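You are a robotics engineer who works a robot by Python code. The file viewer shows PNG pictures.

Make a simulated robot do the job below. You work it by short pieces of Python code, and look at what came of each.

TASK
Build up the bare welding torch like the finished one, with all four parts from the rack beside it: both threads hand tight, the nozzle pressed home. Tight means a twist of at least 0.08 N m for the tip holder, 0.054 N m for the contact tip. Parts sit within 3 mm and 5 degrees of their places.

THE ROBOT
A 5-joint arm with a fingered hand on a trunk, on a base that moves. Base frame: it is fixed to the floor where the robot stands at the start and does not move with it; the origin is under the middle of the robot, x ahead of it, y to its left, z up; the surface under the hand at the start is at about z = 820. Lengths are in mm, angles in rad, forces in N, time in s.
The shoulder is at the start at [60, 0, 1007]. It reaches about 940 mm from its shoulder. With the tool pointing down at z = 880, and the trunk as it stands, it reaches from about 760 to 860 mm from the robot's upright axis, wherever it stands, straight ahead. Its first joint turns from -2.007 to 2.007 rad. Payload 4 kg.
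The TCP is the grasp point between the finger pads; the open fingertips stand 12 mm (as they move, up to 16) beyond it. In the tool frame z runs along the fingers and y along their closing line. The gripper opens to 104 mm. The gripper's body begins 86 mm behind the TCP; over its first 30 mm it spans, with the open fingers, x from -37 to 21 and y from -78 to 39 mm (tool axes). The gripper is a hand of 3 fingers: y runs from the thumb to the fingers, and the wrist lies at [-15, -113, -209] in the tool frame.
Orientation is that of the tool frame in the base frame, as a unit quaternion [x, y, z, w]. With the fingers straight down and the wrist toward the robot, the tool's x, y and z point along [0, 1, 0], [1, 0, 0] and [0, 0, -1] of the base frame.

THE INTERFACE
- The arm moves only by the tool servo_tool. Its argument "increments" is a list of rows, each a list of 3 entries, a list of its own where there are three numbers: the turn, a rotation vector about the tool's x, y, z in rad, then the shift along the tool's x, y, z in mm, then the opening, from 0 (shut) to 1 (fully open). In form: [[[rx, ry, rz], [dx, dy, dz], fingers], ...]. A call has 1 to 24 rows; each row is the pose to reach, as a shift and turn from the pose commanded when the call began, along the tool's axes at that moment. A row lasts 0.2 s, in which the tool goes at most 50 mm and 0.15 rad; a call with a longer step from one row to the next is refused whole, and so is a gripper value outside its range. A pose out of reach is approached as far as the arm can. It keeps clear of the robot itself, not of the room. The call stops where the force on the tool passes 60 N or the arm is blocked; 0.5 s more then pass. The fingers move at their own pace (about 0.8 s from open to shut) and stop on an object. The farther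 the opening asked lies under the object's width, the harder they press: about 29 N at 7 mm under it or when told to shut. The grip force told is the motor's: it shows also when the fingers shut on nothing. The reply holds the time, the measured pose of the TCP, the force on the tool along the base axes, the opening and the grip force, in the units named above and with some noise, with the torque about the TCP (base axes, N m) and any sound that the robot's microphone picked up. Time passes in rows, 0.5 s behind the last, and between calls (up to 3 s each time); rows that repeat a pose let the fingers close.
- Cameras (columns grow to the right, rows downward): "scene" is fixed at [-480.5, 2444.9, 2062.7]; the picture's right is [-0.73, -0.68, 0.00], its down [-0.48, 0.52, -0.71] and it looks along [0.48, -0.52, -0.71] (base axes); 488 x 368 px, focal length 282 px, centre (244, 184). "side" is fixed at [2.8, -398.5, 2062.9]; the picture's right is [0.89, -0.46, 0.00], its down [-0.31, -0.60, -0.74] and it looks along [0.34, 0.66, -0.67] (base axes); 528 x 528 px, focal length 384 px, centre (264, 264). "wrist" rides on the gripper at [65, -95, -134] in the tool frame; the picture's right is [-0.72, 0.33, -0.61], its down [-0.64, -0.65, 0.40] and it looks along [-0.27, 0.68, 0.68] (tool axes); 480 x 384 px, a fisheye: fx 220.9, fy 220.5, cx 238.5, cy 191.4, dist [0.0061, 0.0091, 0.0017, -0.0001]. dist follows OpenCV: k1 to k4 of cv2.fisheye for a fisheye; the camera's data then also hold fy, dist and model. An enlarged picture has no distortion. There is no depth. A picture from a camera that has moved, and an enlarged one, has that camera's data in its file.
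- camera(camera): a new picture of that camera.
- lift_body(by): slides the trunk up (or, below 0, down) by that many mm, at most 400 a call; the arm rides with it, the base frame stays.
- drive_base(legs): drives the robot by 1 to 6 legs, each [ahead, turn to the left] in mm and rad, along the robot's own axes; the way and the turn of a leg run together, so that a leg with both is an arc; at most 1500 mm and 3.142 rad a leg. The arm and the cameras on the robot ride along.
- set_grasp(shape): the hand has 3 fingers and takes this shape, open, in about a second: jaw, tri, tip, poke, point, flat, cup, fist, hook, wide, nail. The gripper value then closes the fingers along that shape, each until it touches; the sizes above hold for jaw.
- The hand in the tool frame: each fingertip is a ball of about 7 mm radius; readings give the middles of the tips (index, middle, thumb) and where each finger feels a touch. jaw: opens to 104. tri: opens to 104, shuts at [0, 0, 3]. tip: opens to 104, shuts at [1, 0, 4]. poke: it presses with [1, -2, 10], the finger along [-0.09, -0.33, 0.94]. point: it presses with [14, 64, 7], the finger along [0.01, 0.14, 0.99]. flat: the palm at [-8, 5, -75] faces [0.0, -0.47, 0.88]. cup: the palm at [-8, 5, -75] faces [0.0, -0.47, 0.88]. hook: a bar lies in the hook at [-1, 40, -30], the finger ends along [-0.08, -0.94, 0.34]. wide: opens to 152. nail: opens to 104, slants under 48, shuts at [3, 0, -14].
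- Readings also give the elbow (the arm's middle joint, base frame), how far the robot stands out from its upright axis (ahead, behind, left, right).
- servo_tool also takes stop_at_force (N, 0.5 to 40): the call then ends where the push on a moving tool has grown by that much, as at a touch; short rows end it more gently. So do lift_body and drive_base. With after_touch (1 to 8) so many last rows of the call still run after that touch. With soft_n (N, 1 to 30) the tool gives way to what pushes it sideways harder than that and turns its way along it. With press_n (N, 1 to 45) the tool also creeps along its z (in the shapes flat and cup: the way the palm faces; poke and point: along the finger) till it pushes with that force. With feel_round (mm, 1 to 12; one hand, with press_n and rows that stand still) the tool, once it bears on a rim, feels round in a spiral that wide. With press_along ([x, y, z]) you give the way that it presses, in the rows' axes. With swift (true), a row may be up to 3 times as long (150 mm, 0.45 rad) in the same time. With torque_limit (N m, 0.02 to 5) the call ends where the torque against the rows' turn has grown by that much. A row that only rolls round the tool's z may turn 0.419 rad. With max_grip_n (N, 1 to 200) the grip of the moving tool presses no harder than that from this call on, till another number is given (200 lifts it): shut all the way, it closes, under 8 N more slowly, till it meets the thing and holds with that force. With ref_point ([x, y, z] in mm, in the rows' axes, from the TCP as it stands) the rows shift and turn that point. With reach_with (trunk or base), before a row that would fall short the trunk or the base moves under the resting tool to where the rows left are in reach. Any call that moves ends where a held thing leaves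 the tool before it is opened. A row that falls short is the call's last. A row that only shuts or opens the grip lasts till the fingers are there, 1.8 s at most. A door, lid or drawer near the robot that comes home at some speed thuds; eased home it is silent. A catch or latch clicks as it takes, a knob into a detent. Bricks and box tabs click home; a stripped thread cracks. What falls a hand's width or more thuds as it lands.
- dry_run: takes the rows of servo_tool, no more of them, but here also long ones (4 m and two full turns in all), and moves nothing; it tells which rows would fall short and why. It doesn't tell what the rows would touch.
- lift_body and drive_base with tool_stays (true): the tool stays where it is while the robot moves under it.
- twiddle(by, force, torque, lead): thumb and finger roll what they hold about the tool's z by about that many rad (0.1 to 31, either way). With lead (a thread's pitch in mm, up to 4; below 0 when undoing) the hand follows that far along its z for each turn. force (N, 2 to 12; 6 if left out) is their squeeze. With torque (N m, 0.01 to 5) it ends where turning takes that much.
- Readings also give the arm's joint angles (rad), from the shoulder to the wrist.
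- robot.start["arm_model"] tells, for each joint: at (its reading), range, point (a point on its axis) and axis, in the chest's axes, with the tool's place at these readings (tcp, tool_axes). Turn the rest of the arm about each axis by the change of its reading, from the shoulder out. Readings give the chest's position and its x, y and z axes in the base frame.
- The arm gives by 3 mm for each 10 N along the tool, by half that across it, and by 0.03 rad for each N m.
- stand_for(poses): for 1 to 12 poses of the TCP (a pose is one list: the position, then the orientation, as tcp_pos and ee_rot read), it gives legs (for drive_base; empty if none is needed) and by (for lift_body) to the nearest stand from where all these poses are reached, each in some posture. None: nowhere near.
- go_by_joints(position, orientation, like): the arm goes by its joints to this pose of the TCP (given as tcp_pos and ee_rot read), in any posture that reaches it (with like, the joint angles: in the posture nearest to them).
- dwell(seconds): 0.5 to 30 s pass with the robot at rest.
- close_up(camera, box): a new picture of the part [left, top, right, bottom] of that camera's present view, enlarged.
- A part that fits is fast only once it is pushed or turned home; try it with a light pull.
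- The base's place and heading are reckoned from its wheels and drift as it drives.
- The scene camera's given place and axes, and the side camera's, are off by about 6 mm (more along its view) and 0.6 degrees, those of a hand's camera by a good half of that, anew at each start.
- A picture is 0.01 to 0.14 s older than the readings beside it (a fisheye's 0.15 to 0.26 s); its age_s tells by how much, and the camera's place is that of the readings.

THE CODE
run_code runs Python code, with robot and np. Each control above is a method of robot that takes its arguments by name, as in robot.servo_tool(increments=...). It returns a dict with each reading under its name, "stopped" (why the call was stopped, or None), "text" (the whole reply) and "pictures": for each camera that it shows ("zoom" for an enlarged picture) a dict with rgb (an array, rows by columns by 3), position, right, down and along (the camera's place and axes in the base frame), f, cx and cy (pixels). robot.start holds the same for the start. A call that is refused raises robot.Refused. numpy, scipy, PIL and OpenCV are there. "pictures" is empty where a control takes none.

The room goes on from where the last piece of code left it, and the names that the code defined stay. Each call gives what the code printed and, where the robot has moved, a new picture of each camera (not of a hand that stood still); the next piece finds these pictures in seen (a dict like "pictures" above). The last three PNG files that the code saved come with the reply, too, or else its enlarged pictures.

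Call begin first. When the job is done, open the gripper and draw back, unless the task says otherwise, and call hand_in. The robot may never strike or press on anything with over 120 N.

Request:
begin()

```text
The code runs in /workdir/runs/start0.
clock: 0.0
tcp_pos: [583.4, -336.4, 1019.5]
ee_rot: [0.884, 0.467, 0.0, 0.0]
contact_force: [-0.6, 0.1, -0.3]
wrist_torque: [0.01, 0.01, 0.03]
width: 103.4
gripper_force: 0.2
shape: jaw
fingertips: [[5.7, 58.1, 2.9], [-11.6, 58.8, 3.9], [-0.4, -58.4, 2.6]]
joint angles: [0.595, 0.384, 0.0, 1.513, 0.0, 0.597, 0.003]
elbow: [193.0, -91.8, 1308.9]
trunk travel left (down, up): [-520.0, 470.0]
robot x, y, heading: [-0.1, 1.0, -0.002]
stands out: [648.0, 286.0, 326.0, 396.0]
chest position: [0.8, -0.1, 1006.3]
chest axes: [[1.0, 0.0, 0.0], [0.0, 1.0, 0.0], [0.0, 0.0, 1.0]]
at 0 s; pictures: scene, wrist, side
```

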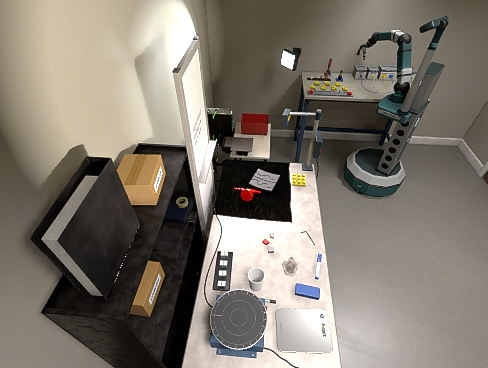

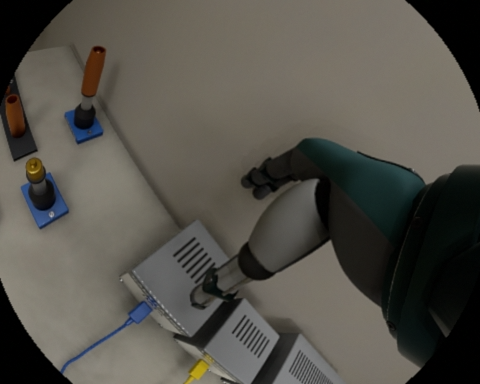

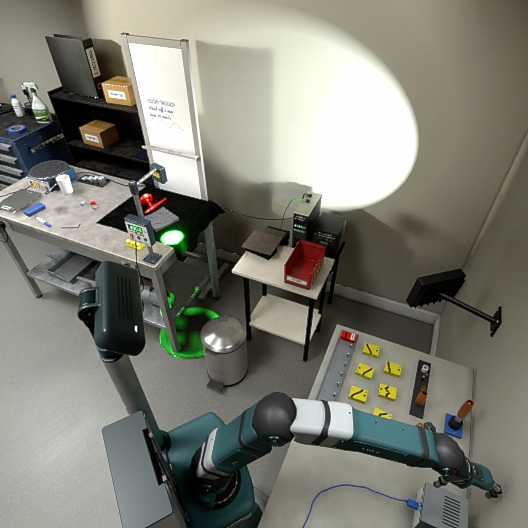

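```python
print(robot.start.keys())
print(robot.start['arm_model'])
for k,v in robot.start['pictures'].items():
    print(k,{a:b for a,b in v.items() if a!='rgb'})
from PIL import Image
r=robot.close_up(camera='side',box=[400,345,490,445]);Image.fromarray(r['pictures']['zoom']['rgb']).save('a.png')
r=robot.close_up(camera='scene',box=[300,50,380,110]);Image.fromarray(r['pictures']['zoom']['rgb']).save('b.png')
r=robot.close_up(camera='wrist',box=[0,30,150,240]);Image.fromarray(r['pictures']['zoom']['rgb']).save('c.png')
print(r['text'])
```

```text
dict_keys(['stopped', 'text', 'clock', 'tcp_pos', 'ee_rot', 'contact_force', 'wrist_torque', 'width', 'gripper_force', 'shape', 'fingertips', 'joint angles', 'elbow', 'trunk travel left (down, up)', 'robot x, y, heading', 'stands out', 'chest position', 'chest axes', 'pictures', 'arm_model'])
{'at': [0.59498, 0.38485, 0.0, 1.5132, -0.00017, 0.59778, 0.00419], 'range': [[-1.95477, 1.95477], [-0.31416, 2.70526], [0.0, 0.0], [0.03491, 2.56563], [0.0, 0.0], [-2.00713, 2.00713], [-3.00197, 3.00197]], 'point': [[60.0, 0.0, -99.9], [60.0, 0.0, 0.1], [91.6, -21.4, 94.4], [194.2, -90.8, 300.6], [293.1, -157.8, 299.5], [482.2, -285.7, 222.0], [517.1, -309.4, 166.1]], 'axis': [[0.0, 0.0, -1.0], [0.5605, 0.8282, 0.0], [0.0, 0.0, 0.0], [0.5605, 0.8282, 0.0], [0.0, 0.0, 0.0], [0.5605, 0.8282, 0.0], [0.4985, -0.3373, -0.7986]], 'slides': [False, False, False, False, False, False, False], 'tcp': [584.8, -336.8, 12.8], 'tool_axes': [[0.5632, 0.8263, 0.0025], [0.8263, -0.5632, 0.0001], [0.0015, 0.002, -1.0]]}
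scene {'position': array([-480.5, 2444.9, 2062.7]), 'right': array([-0.7345, -0.6786,  0.    ]), 'down': array([-0.4794,  0.519 , -0.7077]), 'along': array([ 0.4802, -0.5198, -0.7065]), 'f': 281.8, 'cx': 244.0, 'cy': 184.0, 'age_s': 0.081}
wrist {'position': array([ 544.6, -229.8, 1151.8]), 'right': array([-0.1362, -0.7793,  0.6117]), 'down': array([-0.8997, -0.1612, -0.4056]), 'along': array([ 0.4147, -0.6056, -0.6792]), 'f': 220.9, 'cx': 238.5, 'cy': 191.4, 'fy': 220.5, 'dist': array([ 0.0061,  0.0091,  0.0017, -0.0001]), 'model': 'fisheye', 'age_s': 0.197}
side {'position': array([   2.8, -398.5, 2062.9]), 'right': array([ 0.8903, -0.4554,  0.    ]), 'down': array([-0.307 , -0.6002, -0.7386]), 'along': array([ 0.3364,  0.6576, -0.6741]), 'f': 383.8, 'cx': 264.0, 'cy': 264.0, 'age_s': 0.094}
0.86 times; it has an f, cx and cy of its own
at 0 s; pictures: a.png, b.png, c.png
```

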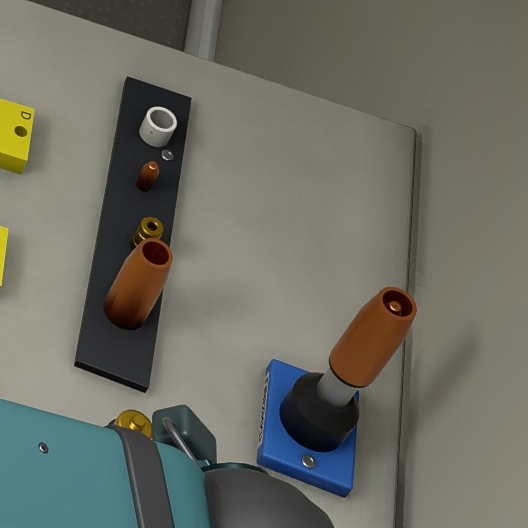

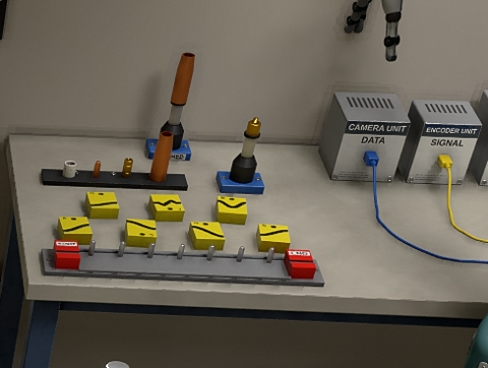

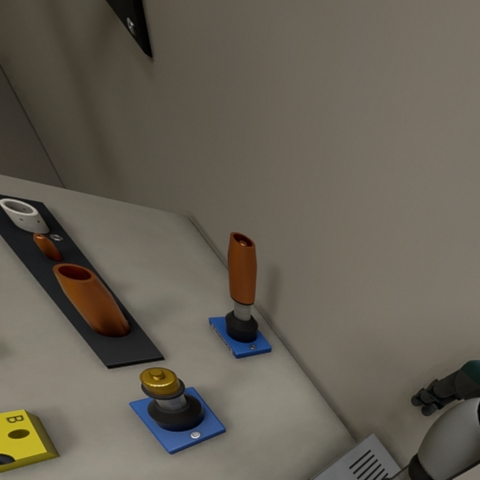

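```python
def zoom(cam,box,name=None):
    r=robot.close_up(camera=cam,box=[int(round(b)) for b in box]); p=r['pictures']['zoom']
    if name: Image.fromarray(p['rgb']).save(name)
    return p
zs={}
zs['s1']=zoom('side',[405,355,445,420],'a.png')
zs['c1']=zoom('scene',[304,55,348,90],'b.png')
zs['w1']=zoom('wrist',[0,130,90,230],'c.png')
for k,v in zs.items(): print(k,{a:b for a,b in v.items() if a!='rgb'},v['rgb'].shape)
```

```text
s1 {'position': array([   2.8, -398.5, 2062.9]), 'right': array([ 0.8903, -0.4554,  0.    ]), 'down': array([-0.307 , -0.6002, -0.7386]), 'along': array([ 0.3364,  0.6576, -0.6741]), 'f': 3117.4, 'cx': -1043.8, 'cy': -739.2, 'age_s': 0.094} (528, 528, 3)
c1 {'position': array([-480.5, 2444.9, 2062.7]), 'right': array([-0.7345, -0.6786,  0.    ]), 'down': array([-0.4794,  0.519 , -0.7077]), 'along': array([ 0.4802, -0.5198, -0.7065]), 'f': 2962.7, 'cx': -618.2, 'cy': 1356.3, 'age_s': 0.081} (368, 488, 3)
w1 {'position': array([ 544.6, -229.8, 1151.8]), 'right': array([-0.1362, -0.7793,  0.6117]), 'down': array([-0.8997, -0.1612, -0.4056]), 'along': array([ 0.4147, -0.6056, -0.6792]), 'f': 450.3, 'cx': 836.3, 'cy': 281.8, 'age_s': 0.197} (480, 480, 3)
at 0 s; pictures: a.png, b.png, c.png
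```

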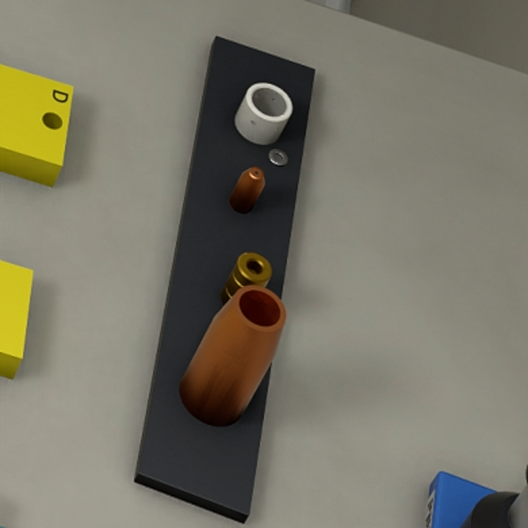

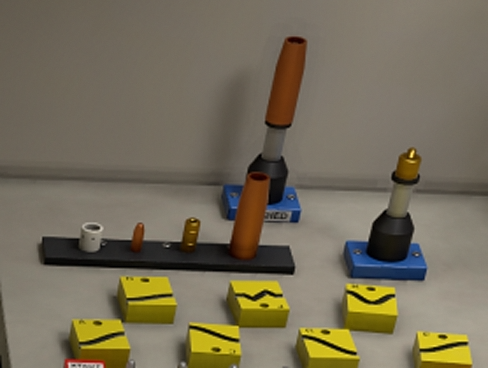

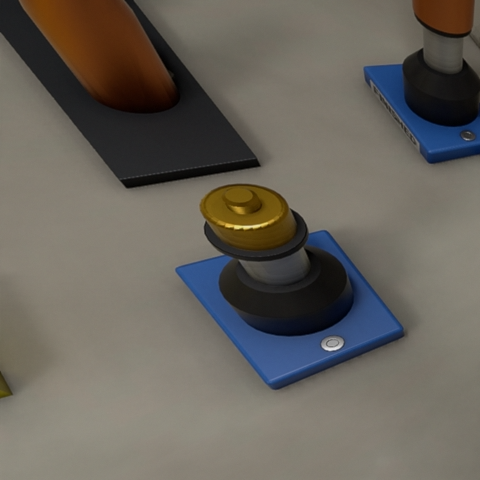

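```python
from scipy.spatial.transform import Rotation as Rot
import cv2
np.set_printoptions(precision=2,suppress=True,linewidth=150)
def ray(p,u,v):
    if p.get('model')=='fisheye':
        K=np.array([[p['f'],0,p['cx']],[0,p['fy'],p['cy']],[0,0,1.]])
        x,y=cv2.fisheye.undistortPoints(np.array([[[u,v]]],float),K,np.array(p['dist'],float))[0,0]
    else:
        x=(u-p['cx'])/p['f'];y=(v-p['cy'])/p.get('fy',p['f'])
    d=x*np.array(p['right'])+y*np.array(p['down'])+np.array(p['along'])
    return np.array(p['position'],float),d/np.linalg.norm(d)
def proj(p,X):
    d=np.array(X,float)-p['position']; c=np.array([d@p['right'],d@p['down'],d@p['along']])
    if p.get('model')=='fisheye':
        r=np.hypot(c[0],c[1]);th=np.arctan2(r,c[2]);k=p['dist']
        td=th*(1+k[0]*th**2+k[1]*th**4+k[2]*th**6+k[3]*th**8)
        return np.array([p['cx']+p['f']*td*c[0]/r,p['cy']+p['fy']*td*c[1]/r])
    return np.array([p['cx']+p['f']*c[0]/c[2],p['cy']+p.get('fy',p['f'])*c[1]/c[2]])
def tri(rays):
    A=np.zeros((3,3));b=np.zeros(3)
    for o,d in rays:
        M=np.eye(3)-np.outer(d,d);A+=M;b+=M@o
    X=np.linalg.solve(A,b)
    return X,[round(float(np.linalg.norm(np.cross(X-o,d))),2) for o,d in rays]
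def onz(p,u,v,z):
    o,d=ray(p,u,v);return o+d*(z-o[2])/d[2]
for n,a,b in [('dif',(268,101),(92,227)),('tip',(256,173),(139,224)),('hold',(255,266),(192,220)),('noz',(260,305),(259,177)),('rackcorner',(135,481),(294,266))]:
    print(n,tri([ray(zs['s1'],*a),ray(zs['c1'],*b)]))
print('stud',tri([ray(zs['w1'],241,195),ray(zs['c1'],412,149)]))
print('rackc',tri([ray(zs['w1'],125,179),ray(zs['c1'],294,266),ray(zs['s1'],135,481)]))
print('fin',tri([ray(robot.start['pictures']['wrist'],99,49),ray(zs['c1'],294,41),ray(robot.start['pictures']['side'],470,402)]))
```

```text
dif (array([863.81,  19.16, 860.94]), [3.17, 3.17])
tip (array([830.11,  -6.6 , 865.42]), [3.06, 3.06])
hold (array([795.2 , -40.42, 868.81]), [3.25, 3.25])
noz (array([752.75, -68.11, 913.88]), [4.7, 4.7])
rackcorner (array([703.33, -80.69, 838.69]), [1.92, 1.92])
stud (array([ 656.06, -162.06,  937.84]), [4.56, 4.56])
rackc (array([709.18, -87.69, 834.92]), [9.12, 4.09, 8.57])
fin (array([ 800.95, -181.53,  990.03]), [7.25, 3.33, 8.87])
at 0 s; pictures: none, as the robot has not moved
```

```python
S={'r':robot.start}
def upd(r):
    S['r']=r; return r
def pose(r=None):
    r=r or S['r']; return np.array(r['tcp_pos'],float),Rot.from_quat(r['ee_rot'])
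def shoulder():
    r=S['r']; return np.array(r['chest position'])+60*np.array(r['chest axes'][0])
def Rdown(P,tilt=0):
    d=np.array(P[:2])-shoulder()[:2]; psi=np.arctan2(d[1],d[0])-np.arcsin(15.2/np.hypot(*d))
    y=np.array([np.cos(psi),np.sin(psi),0]);z=np.array([0,0,-1.]);x=np.cross(y,z)
    return Rot.from_matrix(np.c_[x,y,z])*Rot.from_rotvec([tilt,0,0])
def rows_to(P,g,step=30,tilt=0,hold=0,p0=None,R0=None):
    if p0 is None: p0,R0=pose()
    P=np.array(P,float); R1=Rdown(P,tilt)
    dr=(R0.inv()*R1).as_rotvec(); dp=R0.inv().apply(P-p0)
    n=int(max(1,np.ceil(np.linalg.norm(dp)/step),np.ceil(np.linalg.norm(dr)/0.1)))
    rows=[[list(dr*i/n),list(dp*i/n),g] for i in range(1,n+1)]
    return rows+[rows[-1]]*hold
print(pose()[1].as_matrix(), Rdown(pose()[0]).as_matrix())
for P in [(656,-162,940),(656,-162,1020),(795,-40,860),(864,19,855),(753,-68,900),(864,19,950)]:
    r=robot.dry_run(increments=rows_to(P,1,step=1000)[-1:]); print(P,r['text'])
for i in range(4):
    r=robot.dwell(seconds=0.5); print(r['tcp_pos'],r['ee_rot'],r['joint angles'],r['chest position'],r['contact_force'],r['wrist_torque'])
print(r['text'])
```

```text
[[ 0.56  0.83  0.  ]
 [ 0.83 -0.56  0.  ]
 [ 0.    0.   -1.  ]] [[ 0.56  0.83  0.  ]
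 [ 0.83 -0.56  0.  ]
 [ 0.    0.   -1.  ]]
(656, -162, 940) every row is in reach
fingertips at the last pose, as now bent (base frame): [[715.0, -173.0, 937.0], [711.0, -190.0, 936.0], [601.0, -145.0, 938.0]]
(656, -162, 1020) every row is in reach
fingertips at the last pose, as now bent (base frame): [[715.0, -173.0, 1017.0], [711.0, -190.0, 1016.0], [601.0, -145.0, 1018.0]]
(795, -40, 860) every row is in reach
fingertips at the last pose, as now bent (base frame): [[855.0, -38.0, 858.0], [855.0, -55.0, 857.0], [738.0, -36.0, 859.0]]
(864, 19, 855) every row is in reach
fingertips at the last pose, as now bent (base frame): [[923.0, 25.0, 853.0], [925.0, 8.0, 852.0], [807.0, 19.0, 854.0]]
(753, -68, 900) every row is in reach
fingertips at the last pose, as now bent (base frame): [[813.0, -69.0, 898.0], [812.0, -86.0, 897.0], [696.0, -61.0, 899.0]]
(864, 19, 950) would fall short: row 1 (row 1: the arm is stretched; short by 16.0 mm and 0.017 rad; the last pose is in reach with the trunk moved by 50.0 mm; with reach_with the robot looks for a place from which the rows are in reach)
fingertips at the last pose, as now bent (base frame): [[923.0, 25.0, 948.0], [924.0, 8.0, 947.0], [806.0, 19.0, 949.0]]
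[583.5, -336.4, 1019.5] [0.884, 0.467, 0.0, 0.0] [0.595, 0.384, 0.0, 1.513, 0.0, 0.597, 0.003] [0.8, -0.1, 1006.3] [-0.3, 0.2, 0.4] [0.01, 0.01, -0.02]
[583.5, -336.4, 1019.5] [0.884, 0.467, 0.0, 0.0] [0.595, 0.384, 0.0, 1.513, 0.0, 0.597, 0.003] [0.8, -0.1, 1006.3] [-0.1, 0.0, 0.3] [-0.01, -0.01, -0.01]
[583.5, -336.4, 1019.5] [0.884, 0.467, 0.0, 0.0] [0.595, 0.384, 0.0, 1.513, 0.0, 0.597, 0.003] [0.8, -0.1, 1006.3] [0.2, -0.4, -0.5] [-0.01, -0.01, -0.02]
[583.5, -336.4, 1019.5] [0.884, 0.467, 0.0, 0.0] [0.595, 0.384, 0.0, 1.513, 0.0, 0.597, 0.003] [0.8, -0.1, 1006.3] [-0.3, 0.2, 0.5] [0.0, 0.01, 0.02]
clock: 2.0
tcp_pos: [583.5, -336.4, 1019.5]
ee_rot: [0.884, 0.467, 0.0, 0.0]
contact_force: [-0.3, 0.2, 0.5]
mean force: [0.26, 0.15, -0.2]
wrist_torque: [0.0, 0.01, 0.02]
width: 103.4
gripper_force: 0.0
shape: jaw
fingertips: [[5.7, 58.1, 2.9], [-11.6, 58.8, 3.9], [-0.4, -58.4, 2.6]]
joint angles: [0.595, 0.384, 0.0, 1.513, 0.0, 0.597, 0.003]
elbow: [193.0, -91.8, 1308.9]
trunk travel left (down, up): [-520.0, 470.0]
robot x, y, heading: [-0.1, 1.0, -0.002]
stands out: [648.0, 286.0, 326.0, 396.0]
chest position: [0.8, -0.1, 1006.3]
chest axes: [[1.0, 0.0, 0.0], [0.0, 1.0, 0.0], [0.0, 0.0, 1.0]]
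at 2 s; pictures: scene, wrist, side
```

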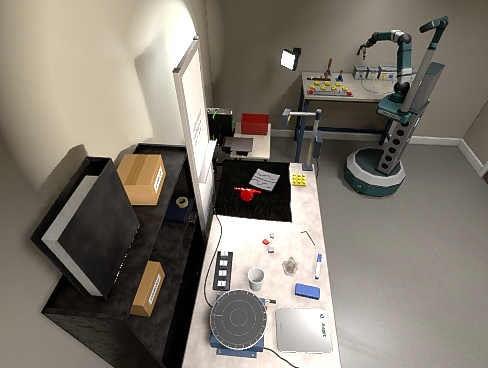

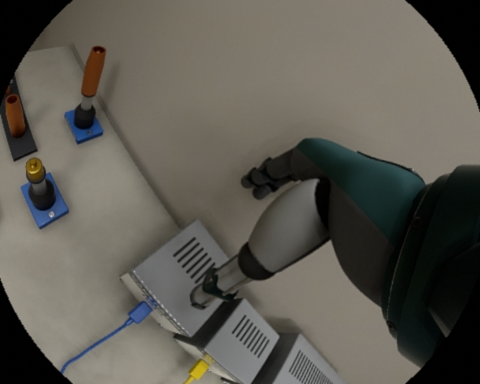

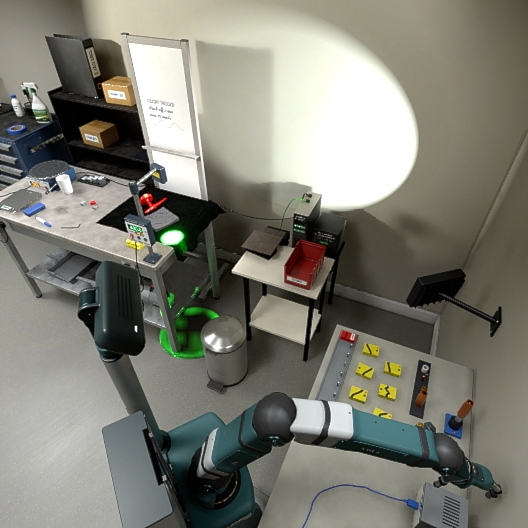

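```python
def show(r=None):
    r=r or S['r']
    p,R=pose(r)
    e=(Rdown(p).inv()*R).as_rotvec()
    print('t',r['clock'],'pos',r['tcp_pos'],'roterr',np.round(e,4).tolist(),'F',r['contact_force'],r.get('mean force'),'T',r['wrist_torque'],'w',r['width'],'gf',r['gripper_force'],'stop',r['stopped'])
def go(P,g=None,step=30,tilt=0,hold=1,**kw):
    if g is None: g=S.get('g',1)
    S['g']=g
    rows=rows_to(P,g,step,tilt,hold)
    r=upd(robot.servo_tool(increments=rows,**kw)); show(r); return r
r=upd(robot.lift_body(by=60)); show()
r=go((656,-162,1079),1)
r=go((656,-162,1000),1)
print(r['text'])
```

```text
t 3.3 pos [585.4, -337.1, 1078.7] roterr [0.0, 0.0, 0.0045] F [-0.2, 0.9, 0.4] None T [-0.05, -0.04, -0.01] w 103.4 gf 0.1 stop None
t 5.2 pos [653.7, -163.1, 1080.9] roterr [-0.002, -0.004, -0.0038] F [-0.1, -0.5, 0.3] None T [0.01, -0.01, 0.02] w 103.4 gf 0.0 stop None
t 6.4 pos [657.4, -161.7, 999.5] roterr [0.0004, 0.0028, 0.0026] F [0.6, -0.1, 0.2] None T [-0.04, -0.02, 0.01] w 103.4 gf 0.1 stop None
clock: 6.4
tcp_pos: [657.4, -161.7, 999.5]
ee_rot: [0.802, 0.597, 0.001, -0.001]
contact_force: [0.6, -0.1, 0.2]
wrist_torque: [-0.04, -0.02, 0.01]
width: 103.4
gripper_force: 0.1
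shape: jaw
fingertips: [[5.7, 58.1, 2.9], [-11.6, 58.8, 3.9], [-0.4, -58.4, 2.6]]
joint angles: [0.288, 0.449, 0.0, 1.653, 0.0, 0.394, 0.005]
elbow: [236.1, -50.1, 1354.8]
joints allow a turn about the tool's z of: [0.0, 0.0]
trunk travel left (down, up): [-580.0, 410.0]
robot x, y, heading: [-0.1, 1.0, -0.002]
stands out: [730.0, 286.0, 326.0, 326.0]
chest position: [-0.1, -0.3, 1066.6]
chest axes: [[1.0, 0.0, -0.0002], [0.0, 1.0, 0.0], [0.0002, 0.0, 1.0]]
at 6 s; pictures: scene, wrist, side
```

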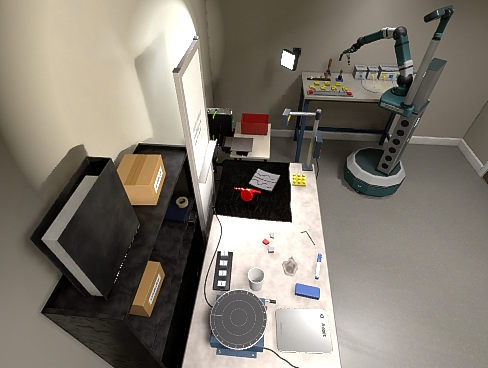

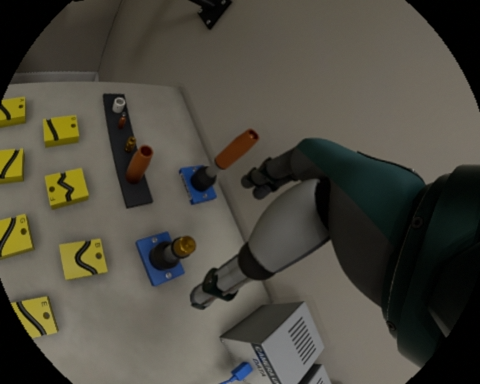

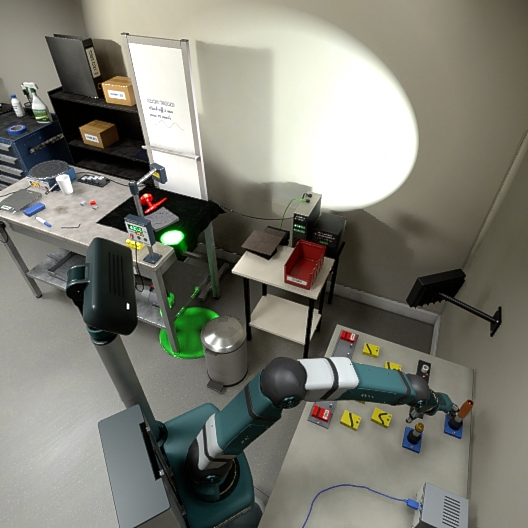

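```python
from PIL import ImageDraw
def rectify(p,X,half,N=640):
    # virtual upright pinhole camera aimed at X; half = half field in mm at X
    o=np.array(p['position'],float);a=np.array(X,float)-o;D=np.linalg.norm(a);a/=D
    rt=np.cross(a,[0,0,1.]);rt/=np.linalg.norm(rt);dn=np.cross(a,rt)
    f=N/2/half*D;c=(N-1)/2
    Rs=np.array([p['right'],p['down'],p['along']]);Rv=np.array([rt,dn,a])
    U,_,Vt=np.linalg.svd(Rs);Rs=U@Vt
    Ks=np.array([[p['f'],0,p['cx']-.5],[0,p['f'],p['cy']-.5],[0,0,1]]);Kv=np.array([[f,0,c],[0,f,c],[0,0,1]])
    H=Ks@Rs@Rv.T@np.linalg.inv(Kv)
    im=cv2.warpPerspective(p['rgb'],H,(N,N),flags=cv2.INTER_CUBIC|cv2.WARP_INVERSE_MAP)
    return dict(rgb=im,position=o,right=rt,down=dn,along=a,f=f,cx=c,cy=c,D=D,Rs=Rs)
V={}
def look(X,half=25,name=None,key=None,cam='wrist',gain=1.0,N=640):
    p=robot.camera(camera=cam)['pictures'][cam]
    uv=proj(p,X);D=np.linalg.norm(np.array(X)-p['position']);h=max(half/D*p['f']*1.25,8)
    H,W=p['rgb'].shape[:2]
    box=[max(0,uv[0]-h),max(0,uv[1]-h),min(W,uv[0]+h),min(H,uv[1]+h)]
    z=zoom(cam,box)
    v=rectify(z,X,half,N);v['r']=S['r'];v['src']=z
    if gain!=1: v['rgb']=(255*(v['rgb']/255.)**(1/gain)).astype(np.uint8)
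    if name: Image.fromarray(v['rgb']).save(name)
    if key: V[key]=v
    return v
look((656,-162,920),35,'a.png','t1',gain=1.3)
look((801,-181,950),60,'b.png','f1',gain=1.3)
look((810,-25,860),75,'c.png','r1',gain=1.3)
for k in V: print(k,V[k]['position'],V[k]['src']['f'],V[k]['f'])
```

```text
t1 [ 587.1  -72.3 1133.7] 1108.7 2210.624692576416
f1 [ 587.1  -72.3 1133.7] 891.5 1611.642882968253
r1 [ 587.1  -72.3 1133.7] 544.6 1519.5168317447346
at 6 s; pictures: a.png, b.png, c.png
```

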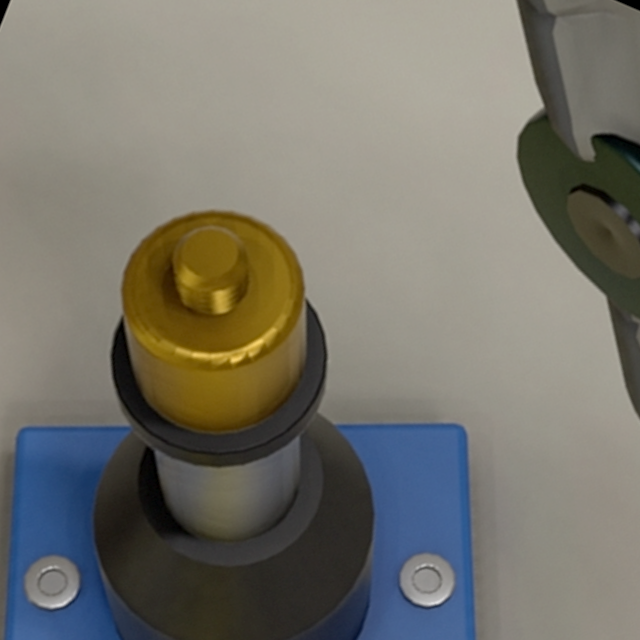

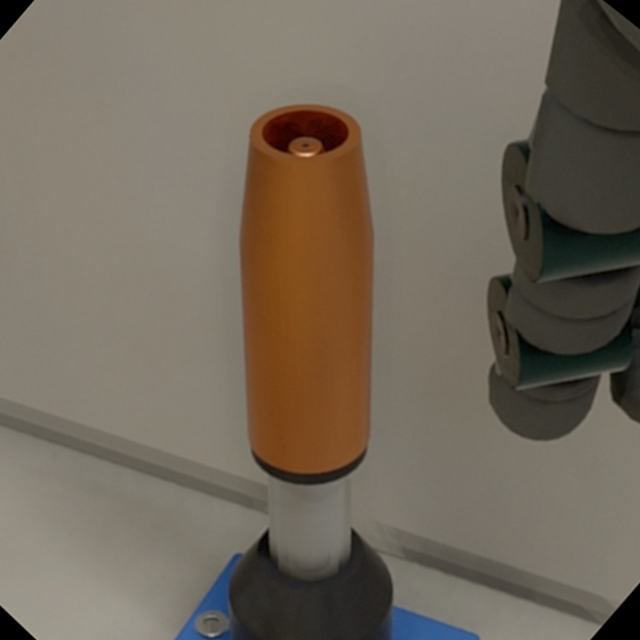

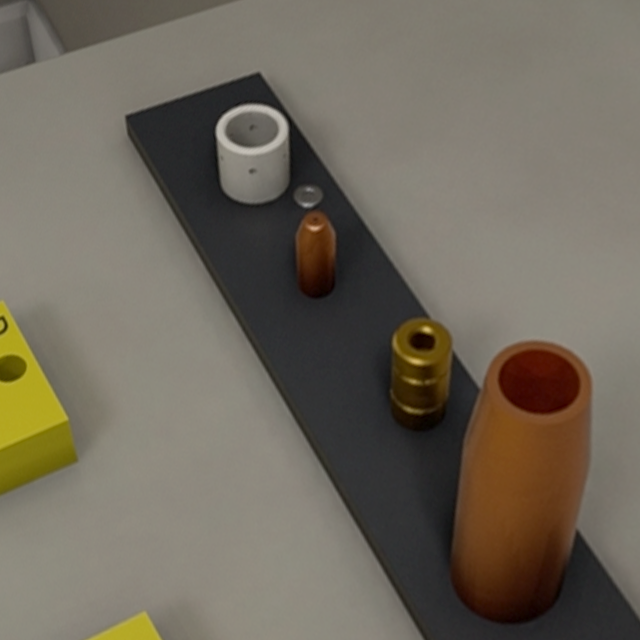

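```python
scr={'sa':onz(V['t1'],52,582,836),'sb':onz(V['t1'],428,579,836),'sr':onz(V['r1'],308,196,835)}
print(scr)
feat={'stud':tri([ray(V['t1'],210,254),ray(zs['w1'],241,195)]),
 'hold':tri([ray(V['r1'],423,340),ray(zs['s1'],255,266)]),
 'tip':tri([ray(V['r1'],316,220),ray(zs['s1'],256,173)]),
 'dif':tri([ray(V['r1'],252,128),ray(zs['s1'],268,101)]),
 'noz':tri([ray(V['r1'],538,381),ray(zs['s1'],260,305)])}
print(feat)
F={k:v[0] for k,v in feat.items()}; F.update(scr)
F['fin']=onz(V['f1'],305,131,990)
print(F)
def visible(X):
    p=robot.camera(camera='wrist')['pictures']['wrist'];uv=proj(p,X)
    return 15<uv[0]<465 and 15<uv[1]<369 and np.hypot(uv[0]-238,uv[1]-191)<215
def survey(tag,keys=None,half=20):
    ims=[]
    for k in keys or F:
        if visible(F[k]):
            v=look(F[k],half,key=f'{tag}_{k}',gain=1.3,N=400)
            im=Image.fromarray(v['rgb']);ImageDraw.Draw(im).text((5,5),f'{tag}_{k}',fill=(255,0,0));ims.append(im)
    return sheet(ims)
def sheet(ims,cols=3):
    w,h=ims[0].size;n=len(ims);sh=Image.new('RGB',(w*min(cols,n),h*((n+cols-1)//cols)))
    for i,im in enumerate(ims): sh.paste(im,((i%cols)*w,(i//cols)*h))
    return sh
survey('A').save('a.png')
```

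```text
{'sa': array([ 687.56, -140.13,  836.  ]), 'sb': array([ 645.08, -173.34,  836.  ]), 'sr': array([872.83,  -8.44, 835.  ])}
{'stud': (array([ 666.97, -157.54,  928.2 ]), [0.47, 0.47]), 'hold': (array([768.9 , -53.24, 911.59]), [1.54, 1.54]), 'tip': (array([801.85, -23.11, 906.6 ]), [4.36, 4.36]), 'dif': (array([844.93,   4.17, 888.24]), [6.35, 6.35]), 'noz': (array([738.32, -75.48, 942.87]), [0.84, 0.84])}
{'stud': array([ 666.97, -157.54,  928.2 ]), 'hold': array([768.9 , -53.24, 911.59]), 'tip': array([801.85, -23.11, 906.6 ]), 'dif': array([844.93,   4.17, 888.24]), 'noz': array([738.32, -75.48, 942.87]), 'sa': array([ 687.56, -140.13,  836.  ]), 'sb': array([ 645.08, -173.34,  836.  ]), 'sr': array([872.83,  -8.44, 835.  ]), 'fin': array([ 803.42, -179.41,  990.  ])}
at 6 s; pictures: a.png
```

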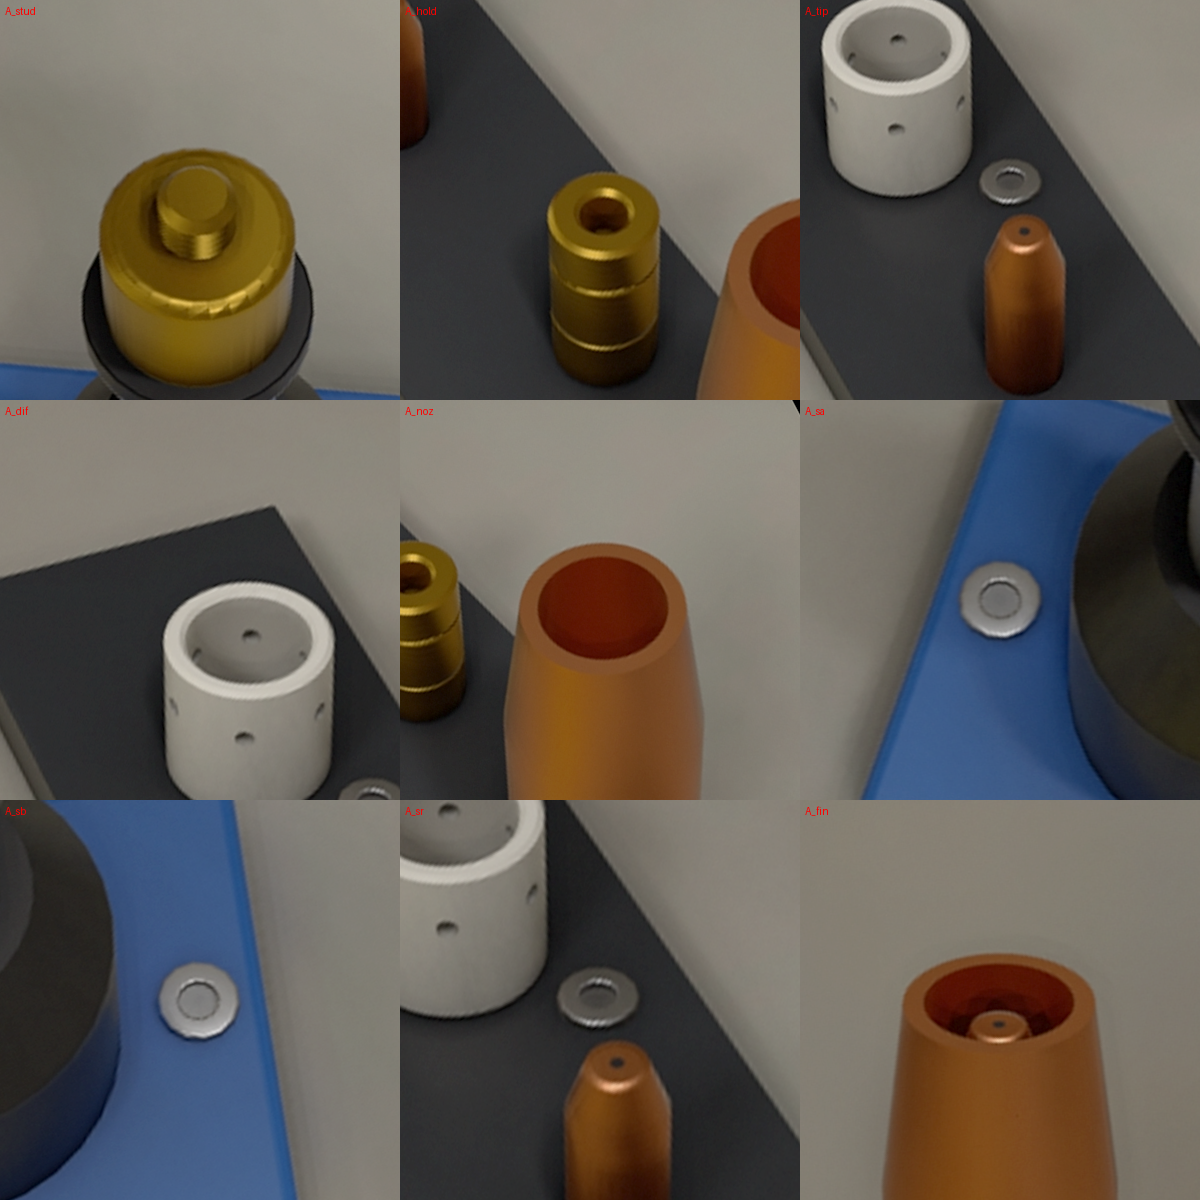

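```python
obs={'A_stud':(196,194),'A_hold':(203.5,212.5),'A_tip':(224,231),'A_dif':(249,240),'A_noz':(203,208),'A_sa':(200,199),'A_sb':(198.5,200),'A_sr':(198,195),'A_fin':(198,224)}
for k,z in [('hold',864),('tip',860),('dif',856),('noz',910),('fin',986)]:
    F[k]=onz(V['A_'+k],*obs['A_'+k],z)
print(F)
go((700,-100,1000),1)
go((800,-40,960),1,hold=3)
survey('B').save('a.png')
```

```text
{'stud': array([ 666.97, -157.54,  928.2 ]), 'hold': array([805.87, -49.85, 864.  ]), 'tip': array([841.47, -17.04, 860.  ]), 'dif': array([873.93,   7.  , 856.  ]), 'noz': array([763.09, -76.41, 910.  ]), 'sa': array([ 687.56, -140.13,  836.  ]), 'sb': array([ 645.08, -173.34,  836.  ]), 'sr': array([872.83,  -8.44, 835.  ]), 'fin': array([ 805.16, -180.11,  986.  ])}
t 7.5 pos [698.7, -98.0, 1001.5] roterr [0.0031, 0.0026, 0.0035] F [0.9, 0.2, -0.3] None T [-0.01, -0.02, -0.02] w 103.4 gf 0.2 stop None
t 9.5 pos [801.6, -41.4, 958.1] roterr [-0.0015, -0.0014, -0.001] F [-0.6, -0.4, 0.4] [0.08, 0.01, 0.05] T [0.0, -0.02, 0.0] w 103.4 gf 0.1 stop None
at 10 s; pictures: scene, wrist, side, a.png
```

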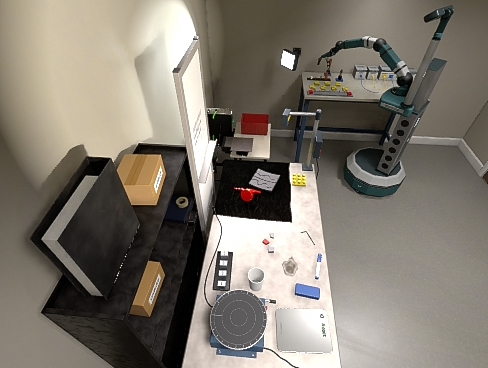

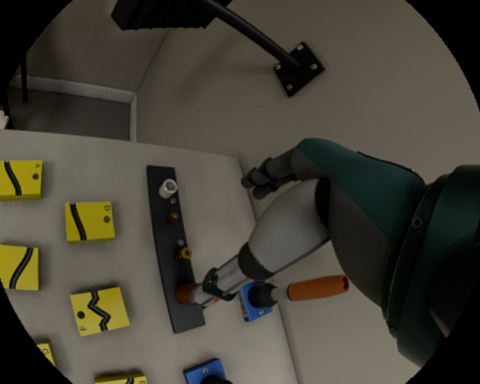

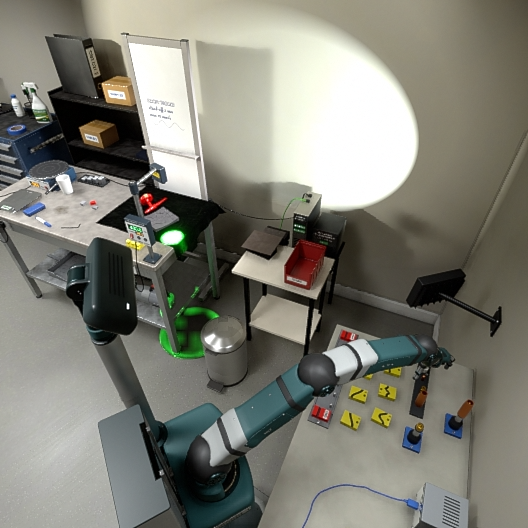

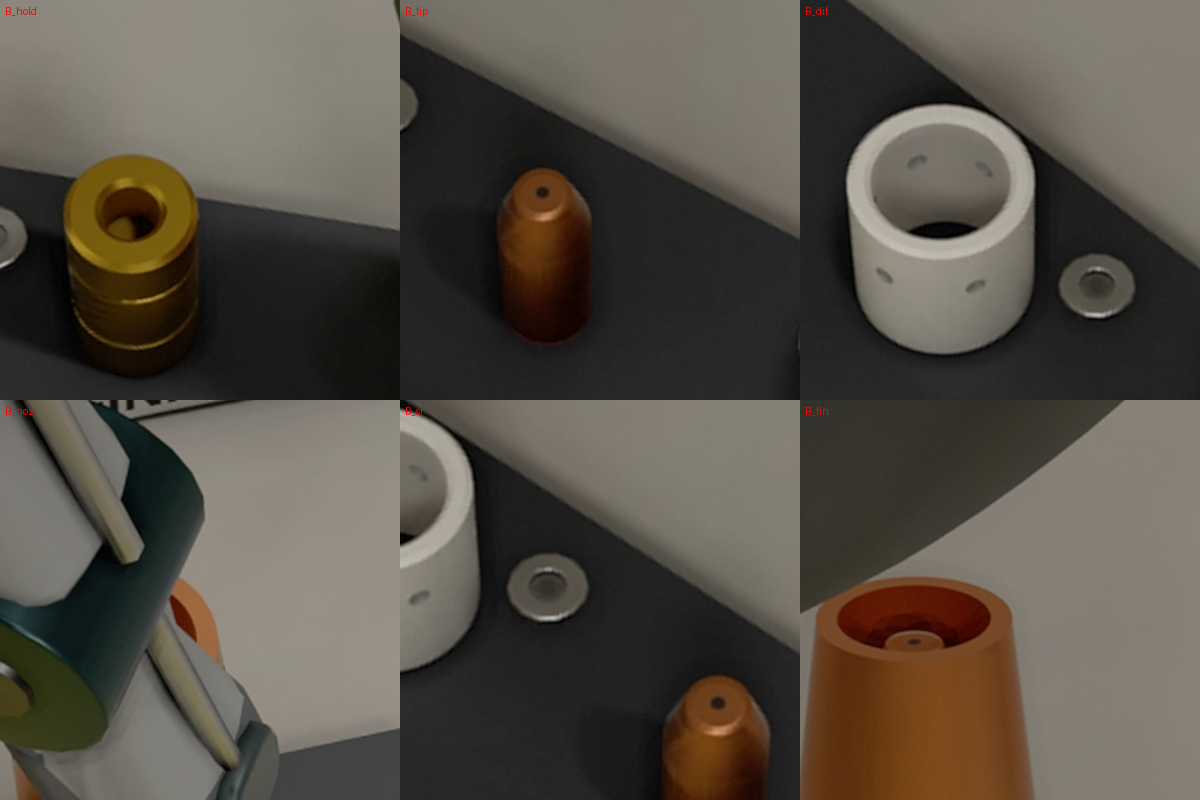

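```python
obs.update({'B_hold':(130.7,209),'B_tip':(142,192),'B_dif':(140.5,181),'B_sr':(147.5,186),'B_fin':(114,242)})
def retri():
    for k in F:
        rs=[ray(V[o],*obs[o]) for o in obs if o.split('_')[1]==k]
        if len(rs)>1:
            X,e=tri(rs);F[k]=X;print(k,X,e)
retri()
go((740,-20,985),1)
go((700,-30,965),1,tilt=-0.35,hold=3)
print(S['r']['joint angles'])
survey('C').save('a.png')
```

```text
hold [815.24 -48.51 851.75] [0.56, 0.56]
tip [851.12 -14.49 848.91] [0.61, 0.61]
dif [886.74  11.03 842.89] [0.64, 0.64]
sr [882.8   -5.62 824.53] [0.58, 0.58]
fin [ 817.86 -186.38  976.73] [0.57, 0.57]
t 10.8 pos [742.2, -19.7, 986.7] roterr [-0.0029, -0.0028, -0.0013] F [-0.5, -0.4, 0.5] None T [-0.01, -0.01, -0.03] w 103.4 gf 0.1 stop None
t 12.2 pos [697.0, -27.6, 964.7] roterr [-0.3484, 0.0017, 0.005] F [0.9, 0.1, 0.1] [0.11, 0.4, 0.01] T [-0.03, 0.0, -0.02] w 103.7 gf 0.1 stop None
[0.068, 0.469, 0.0, 1.906, 0.0, -0.229, 0.003]
at 12 s; pictures: scene, wrist, side, a.png
```

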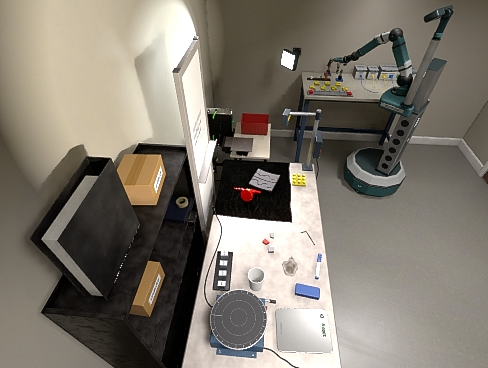

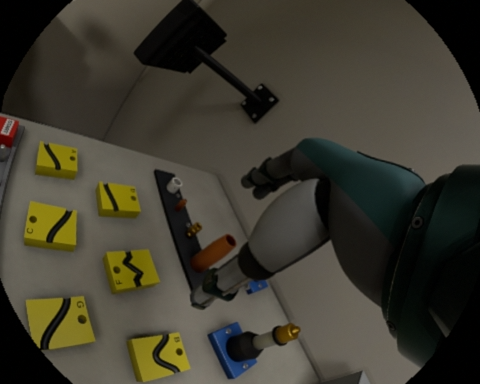

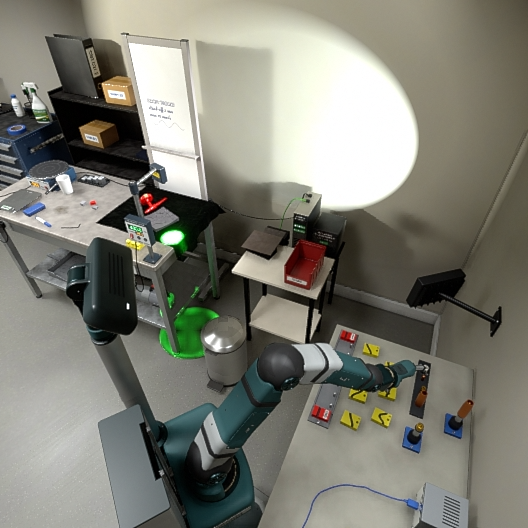

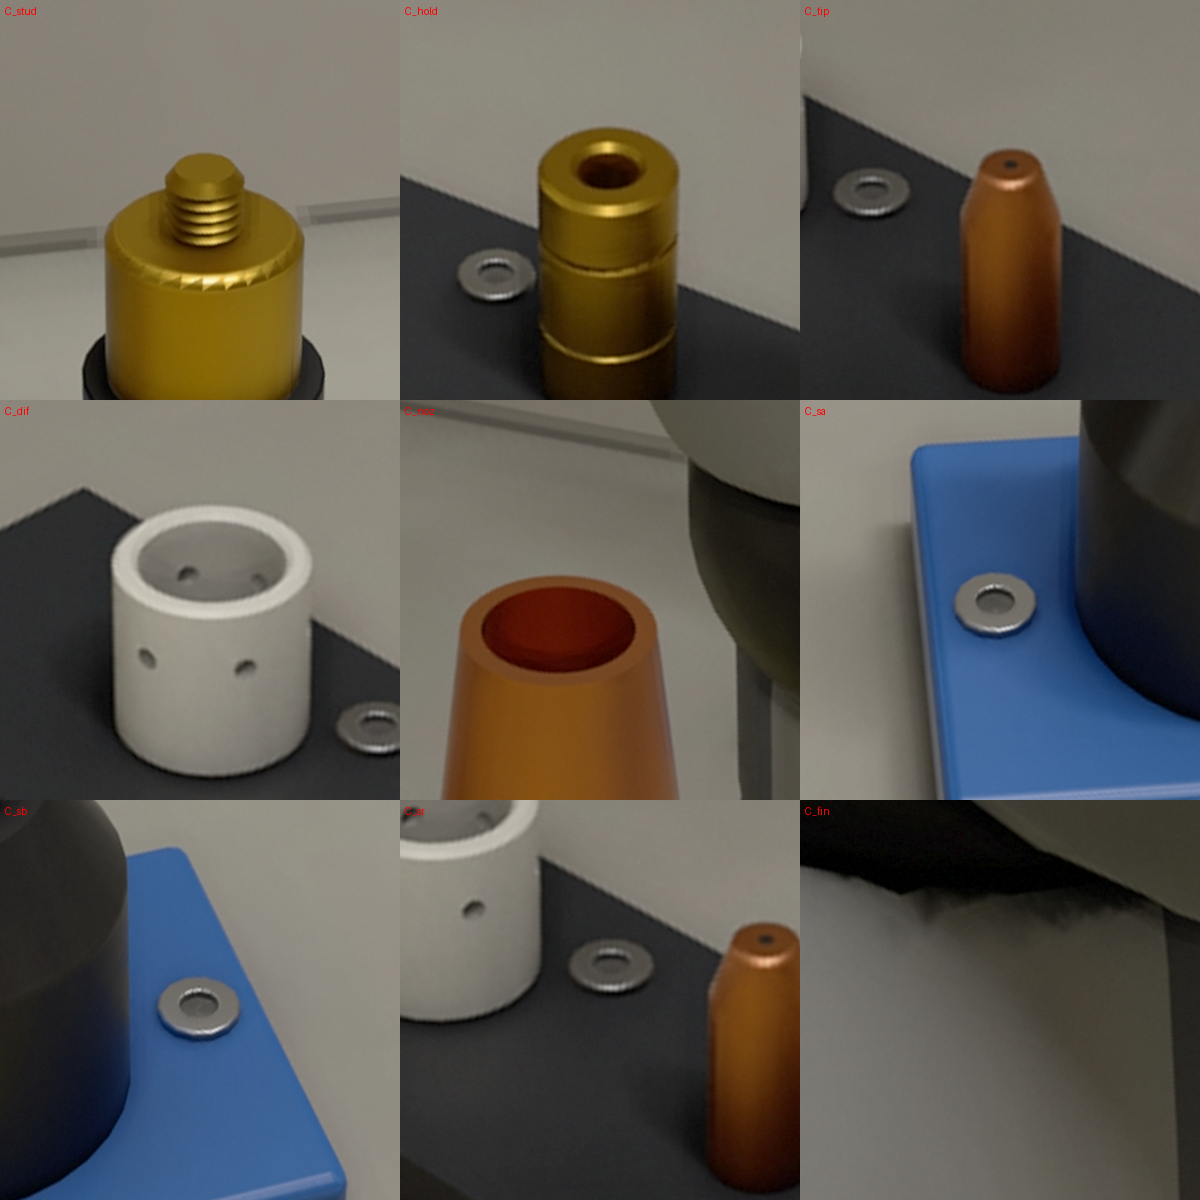

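```python
obs.update({'C_stud':(205,168),'C_hold':(208.5,166),'C_tip':(210.5,164),'C_dif':(212,162.5),'C_noz':(158.5,229.5),'C_sa':(195,200),'C_sb':(199,204),'C_sr':(211,162),'B_sr':(148,184)})
retri()
go((680,-60,1000),1)
go((660,-100,985),1,tilt=0.35,hold=3)
print(S['r']['joint angles'])
survey('D').save('a.png')
```

```text
stud [ 665.62 -155.76  933.09] [0.12, 0.12]
hold [813.33 -48.32 855.85] [1.05, 1.52, 1.28]
tip [848.23 -14.67 853.78] [1.24, 1.51, 1.24]
dif [882.72  10.45 848.51] [1.36, 1.47, 1.2]
noz [769.99 -76.28 902.1 ] [0.61, 0.61]
sa [ 687.95 -140.27  835.5 ] [0.21, 0.21]
sb [ 645.26 -173.54  835.15] [0.05, 0.05]
sr [879.3   -5.96 830.11] [1.33, 1.39, 1.24]
fin [ 817.86 -186.38  976.73] [0.57, 0.57]
t 13.4 pos [679.0, -60.7, 1000.8] roterr [-0.0056, 0.0003, 0.0015] F [-0.5, -0.5, -0.5] None T [0.01, 0.01, -0.02] w 103.7 gf 0.0 stop None
t 14.9 pos [660.7, -101.3, 983.8] roterr [0.3542, -0.0026, -0.0027] F [0.4, -0.5, -0.1] [-0.11, -0.32, -0.19] T [-0.01, 0.02, -0.01] w 103.7 gf 0.0 stop None
[0.19, 0.639, 0.0, 1.316, 0.0, 0.895, -0.003]
at 15 s; pictures: scene, wrist, side, a.png
```

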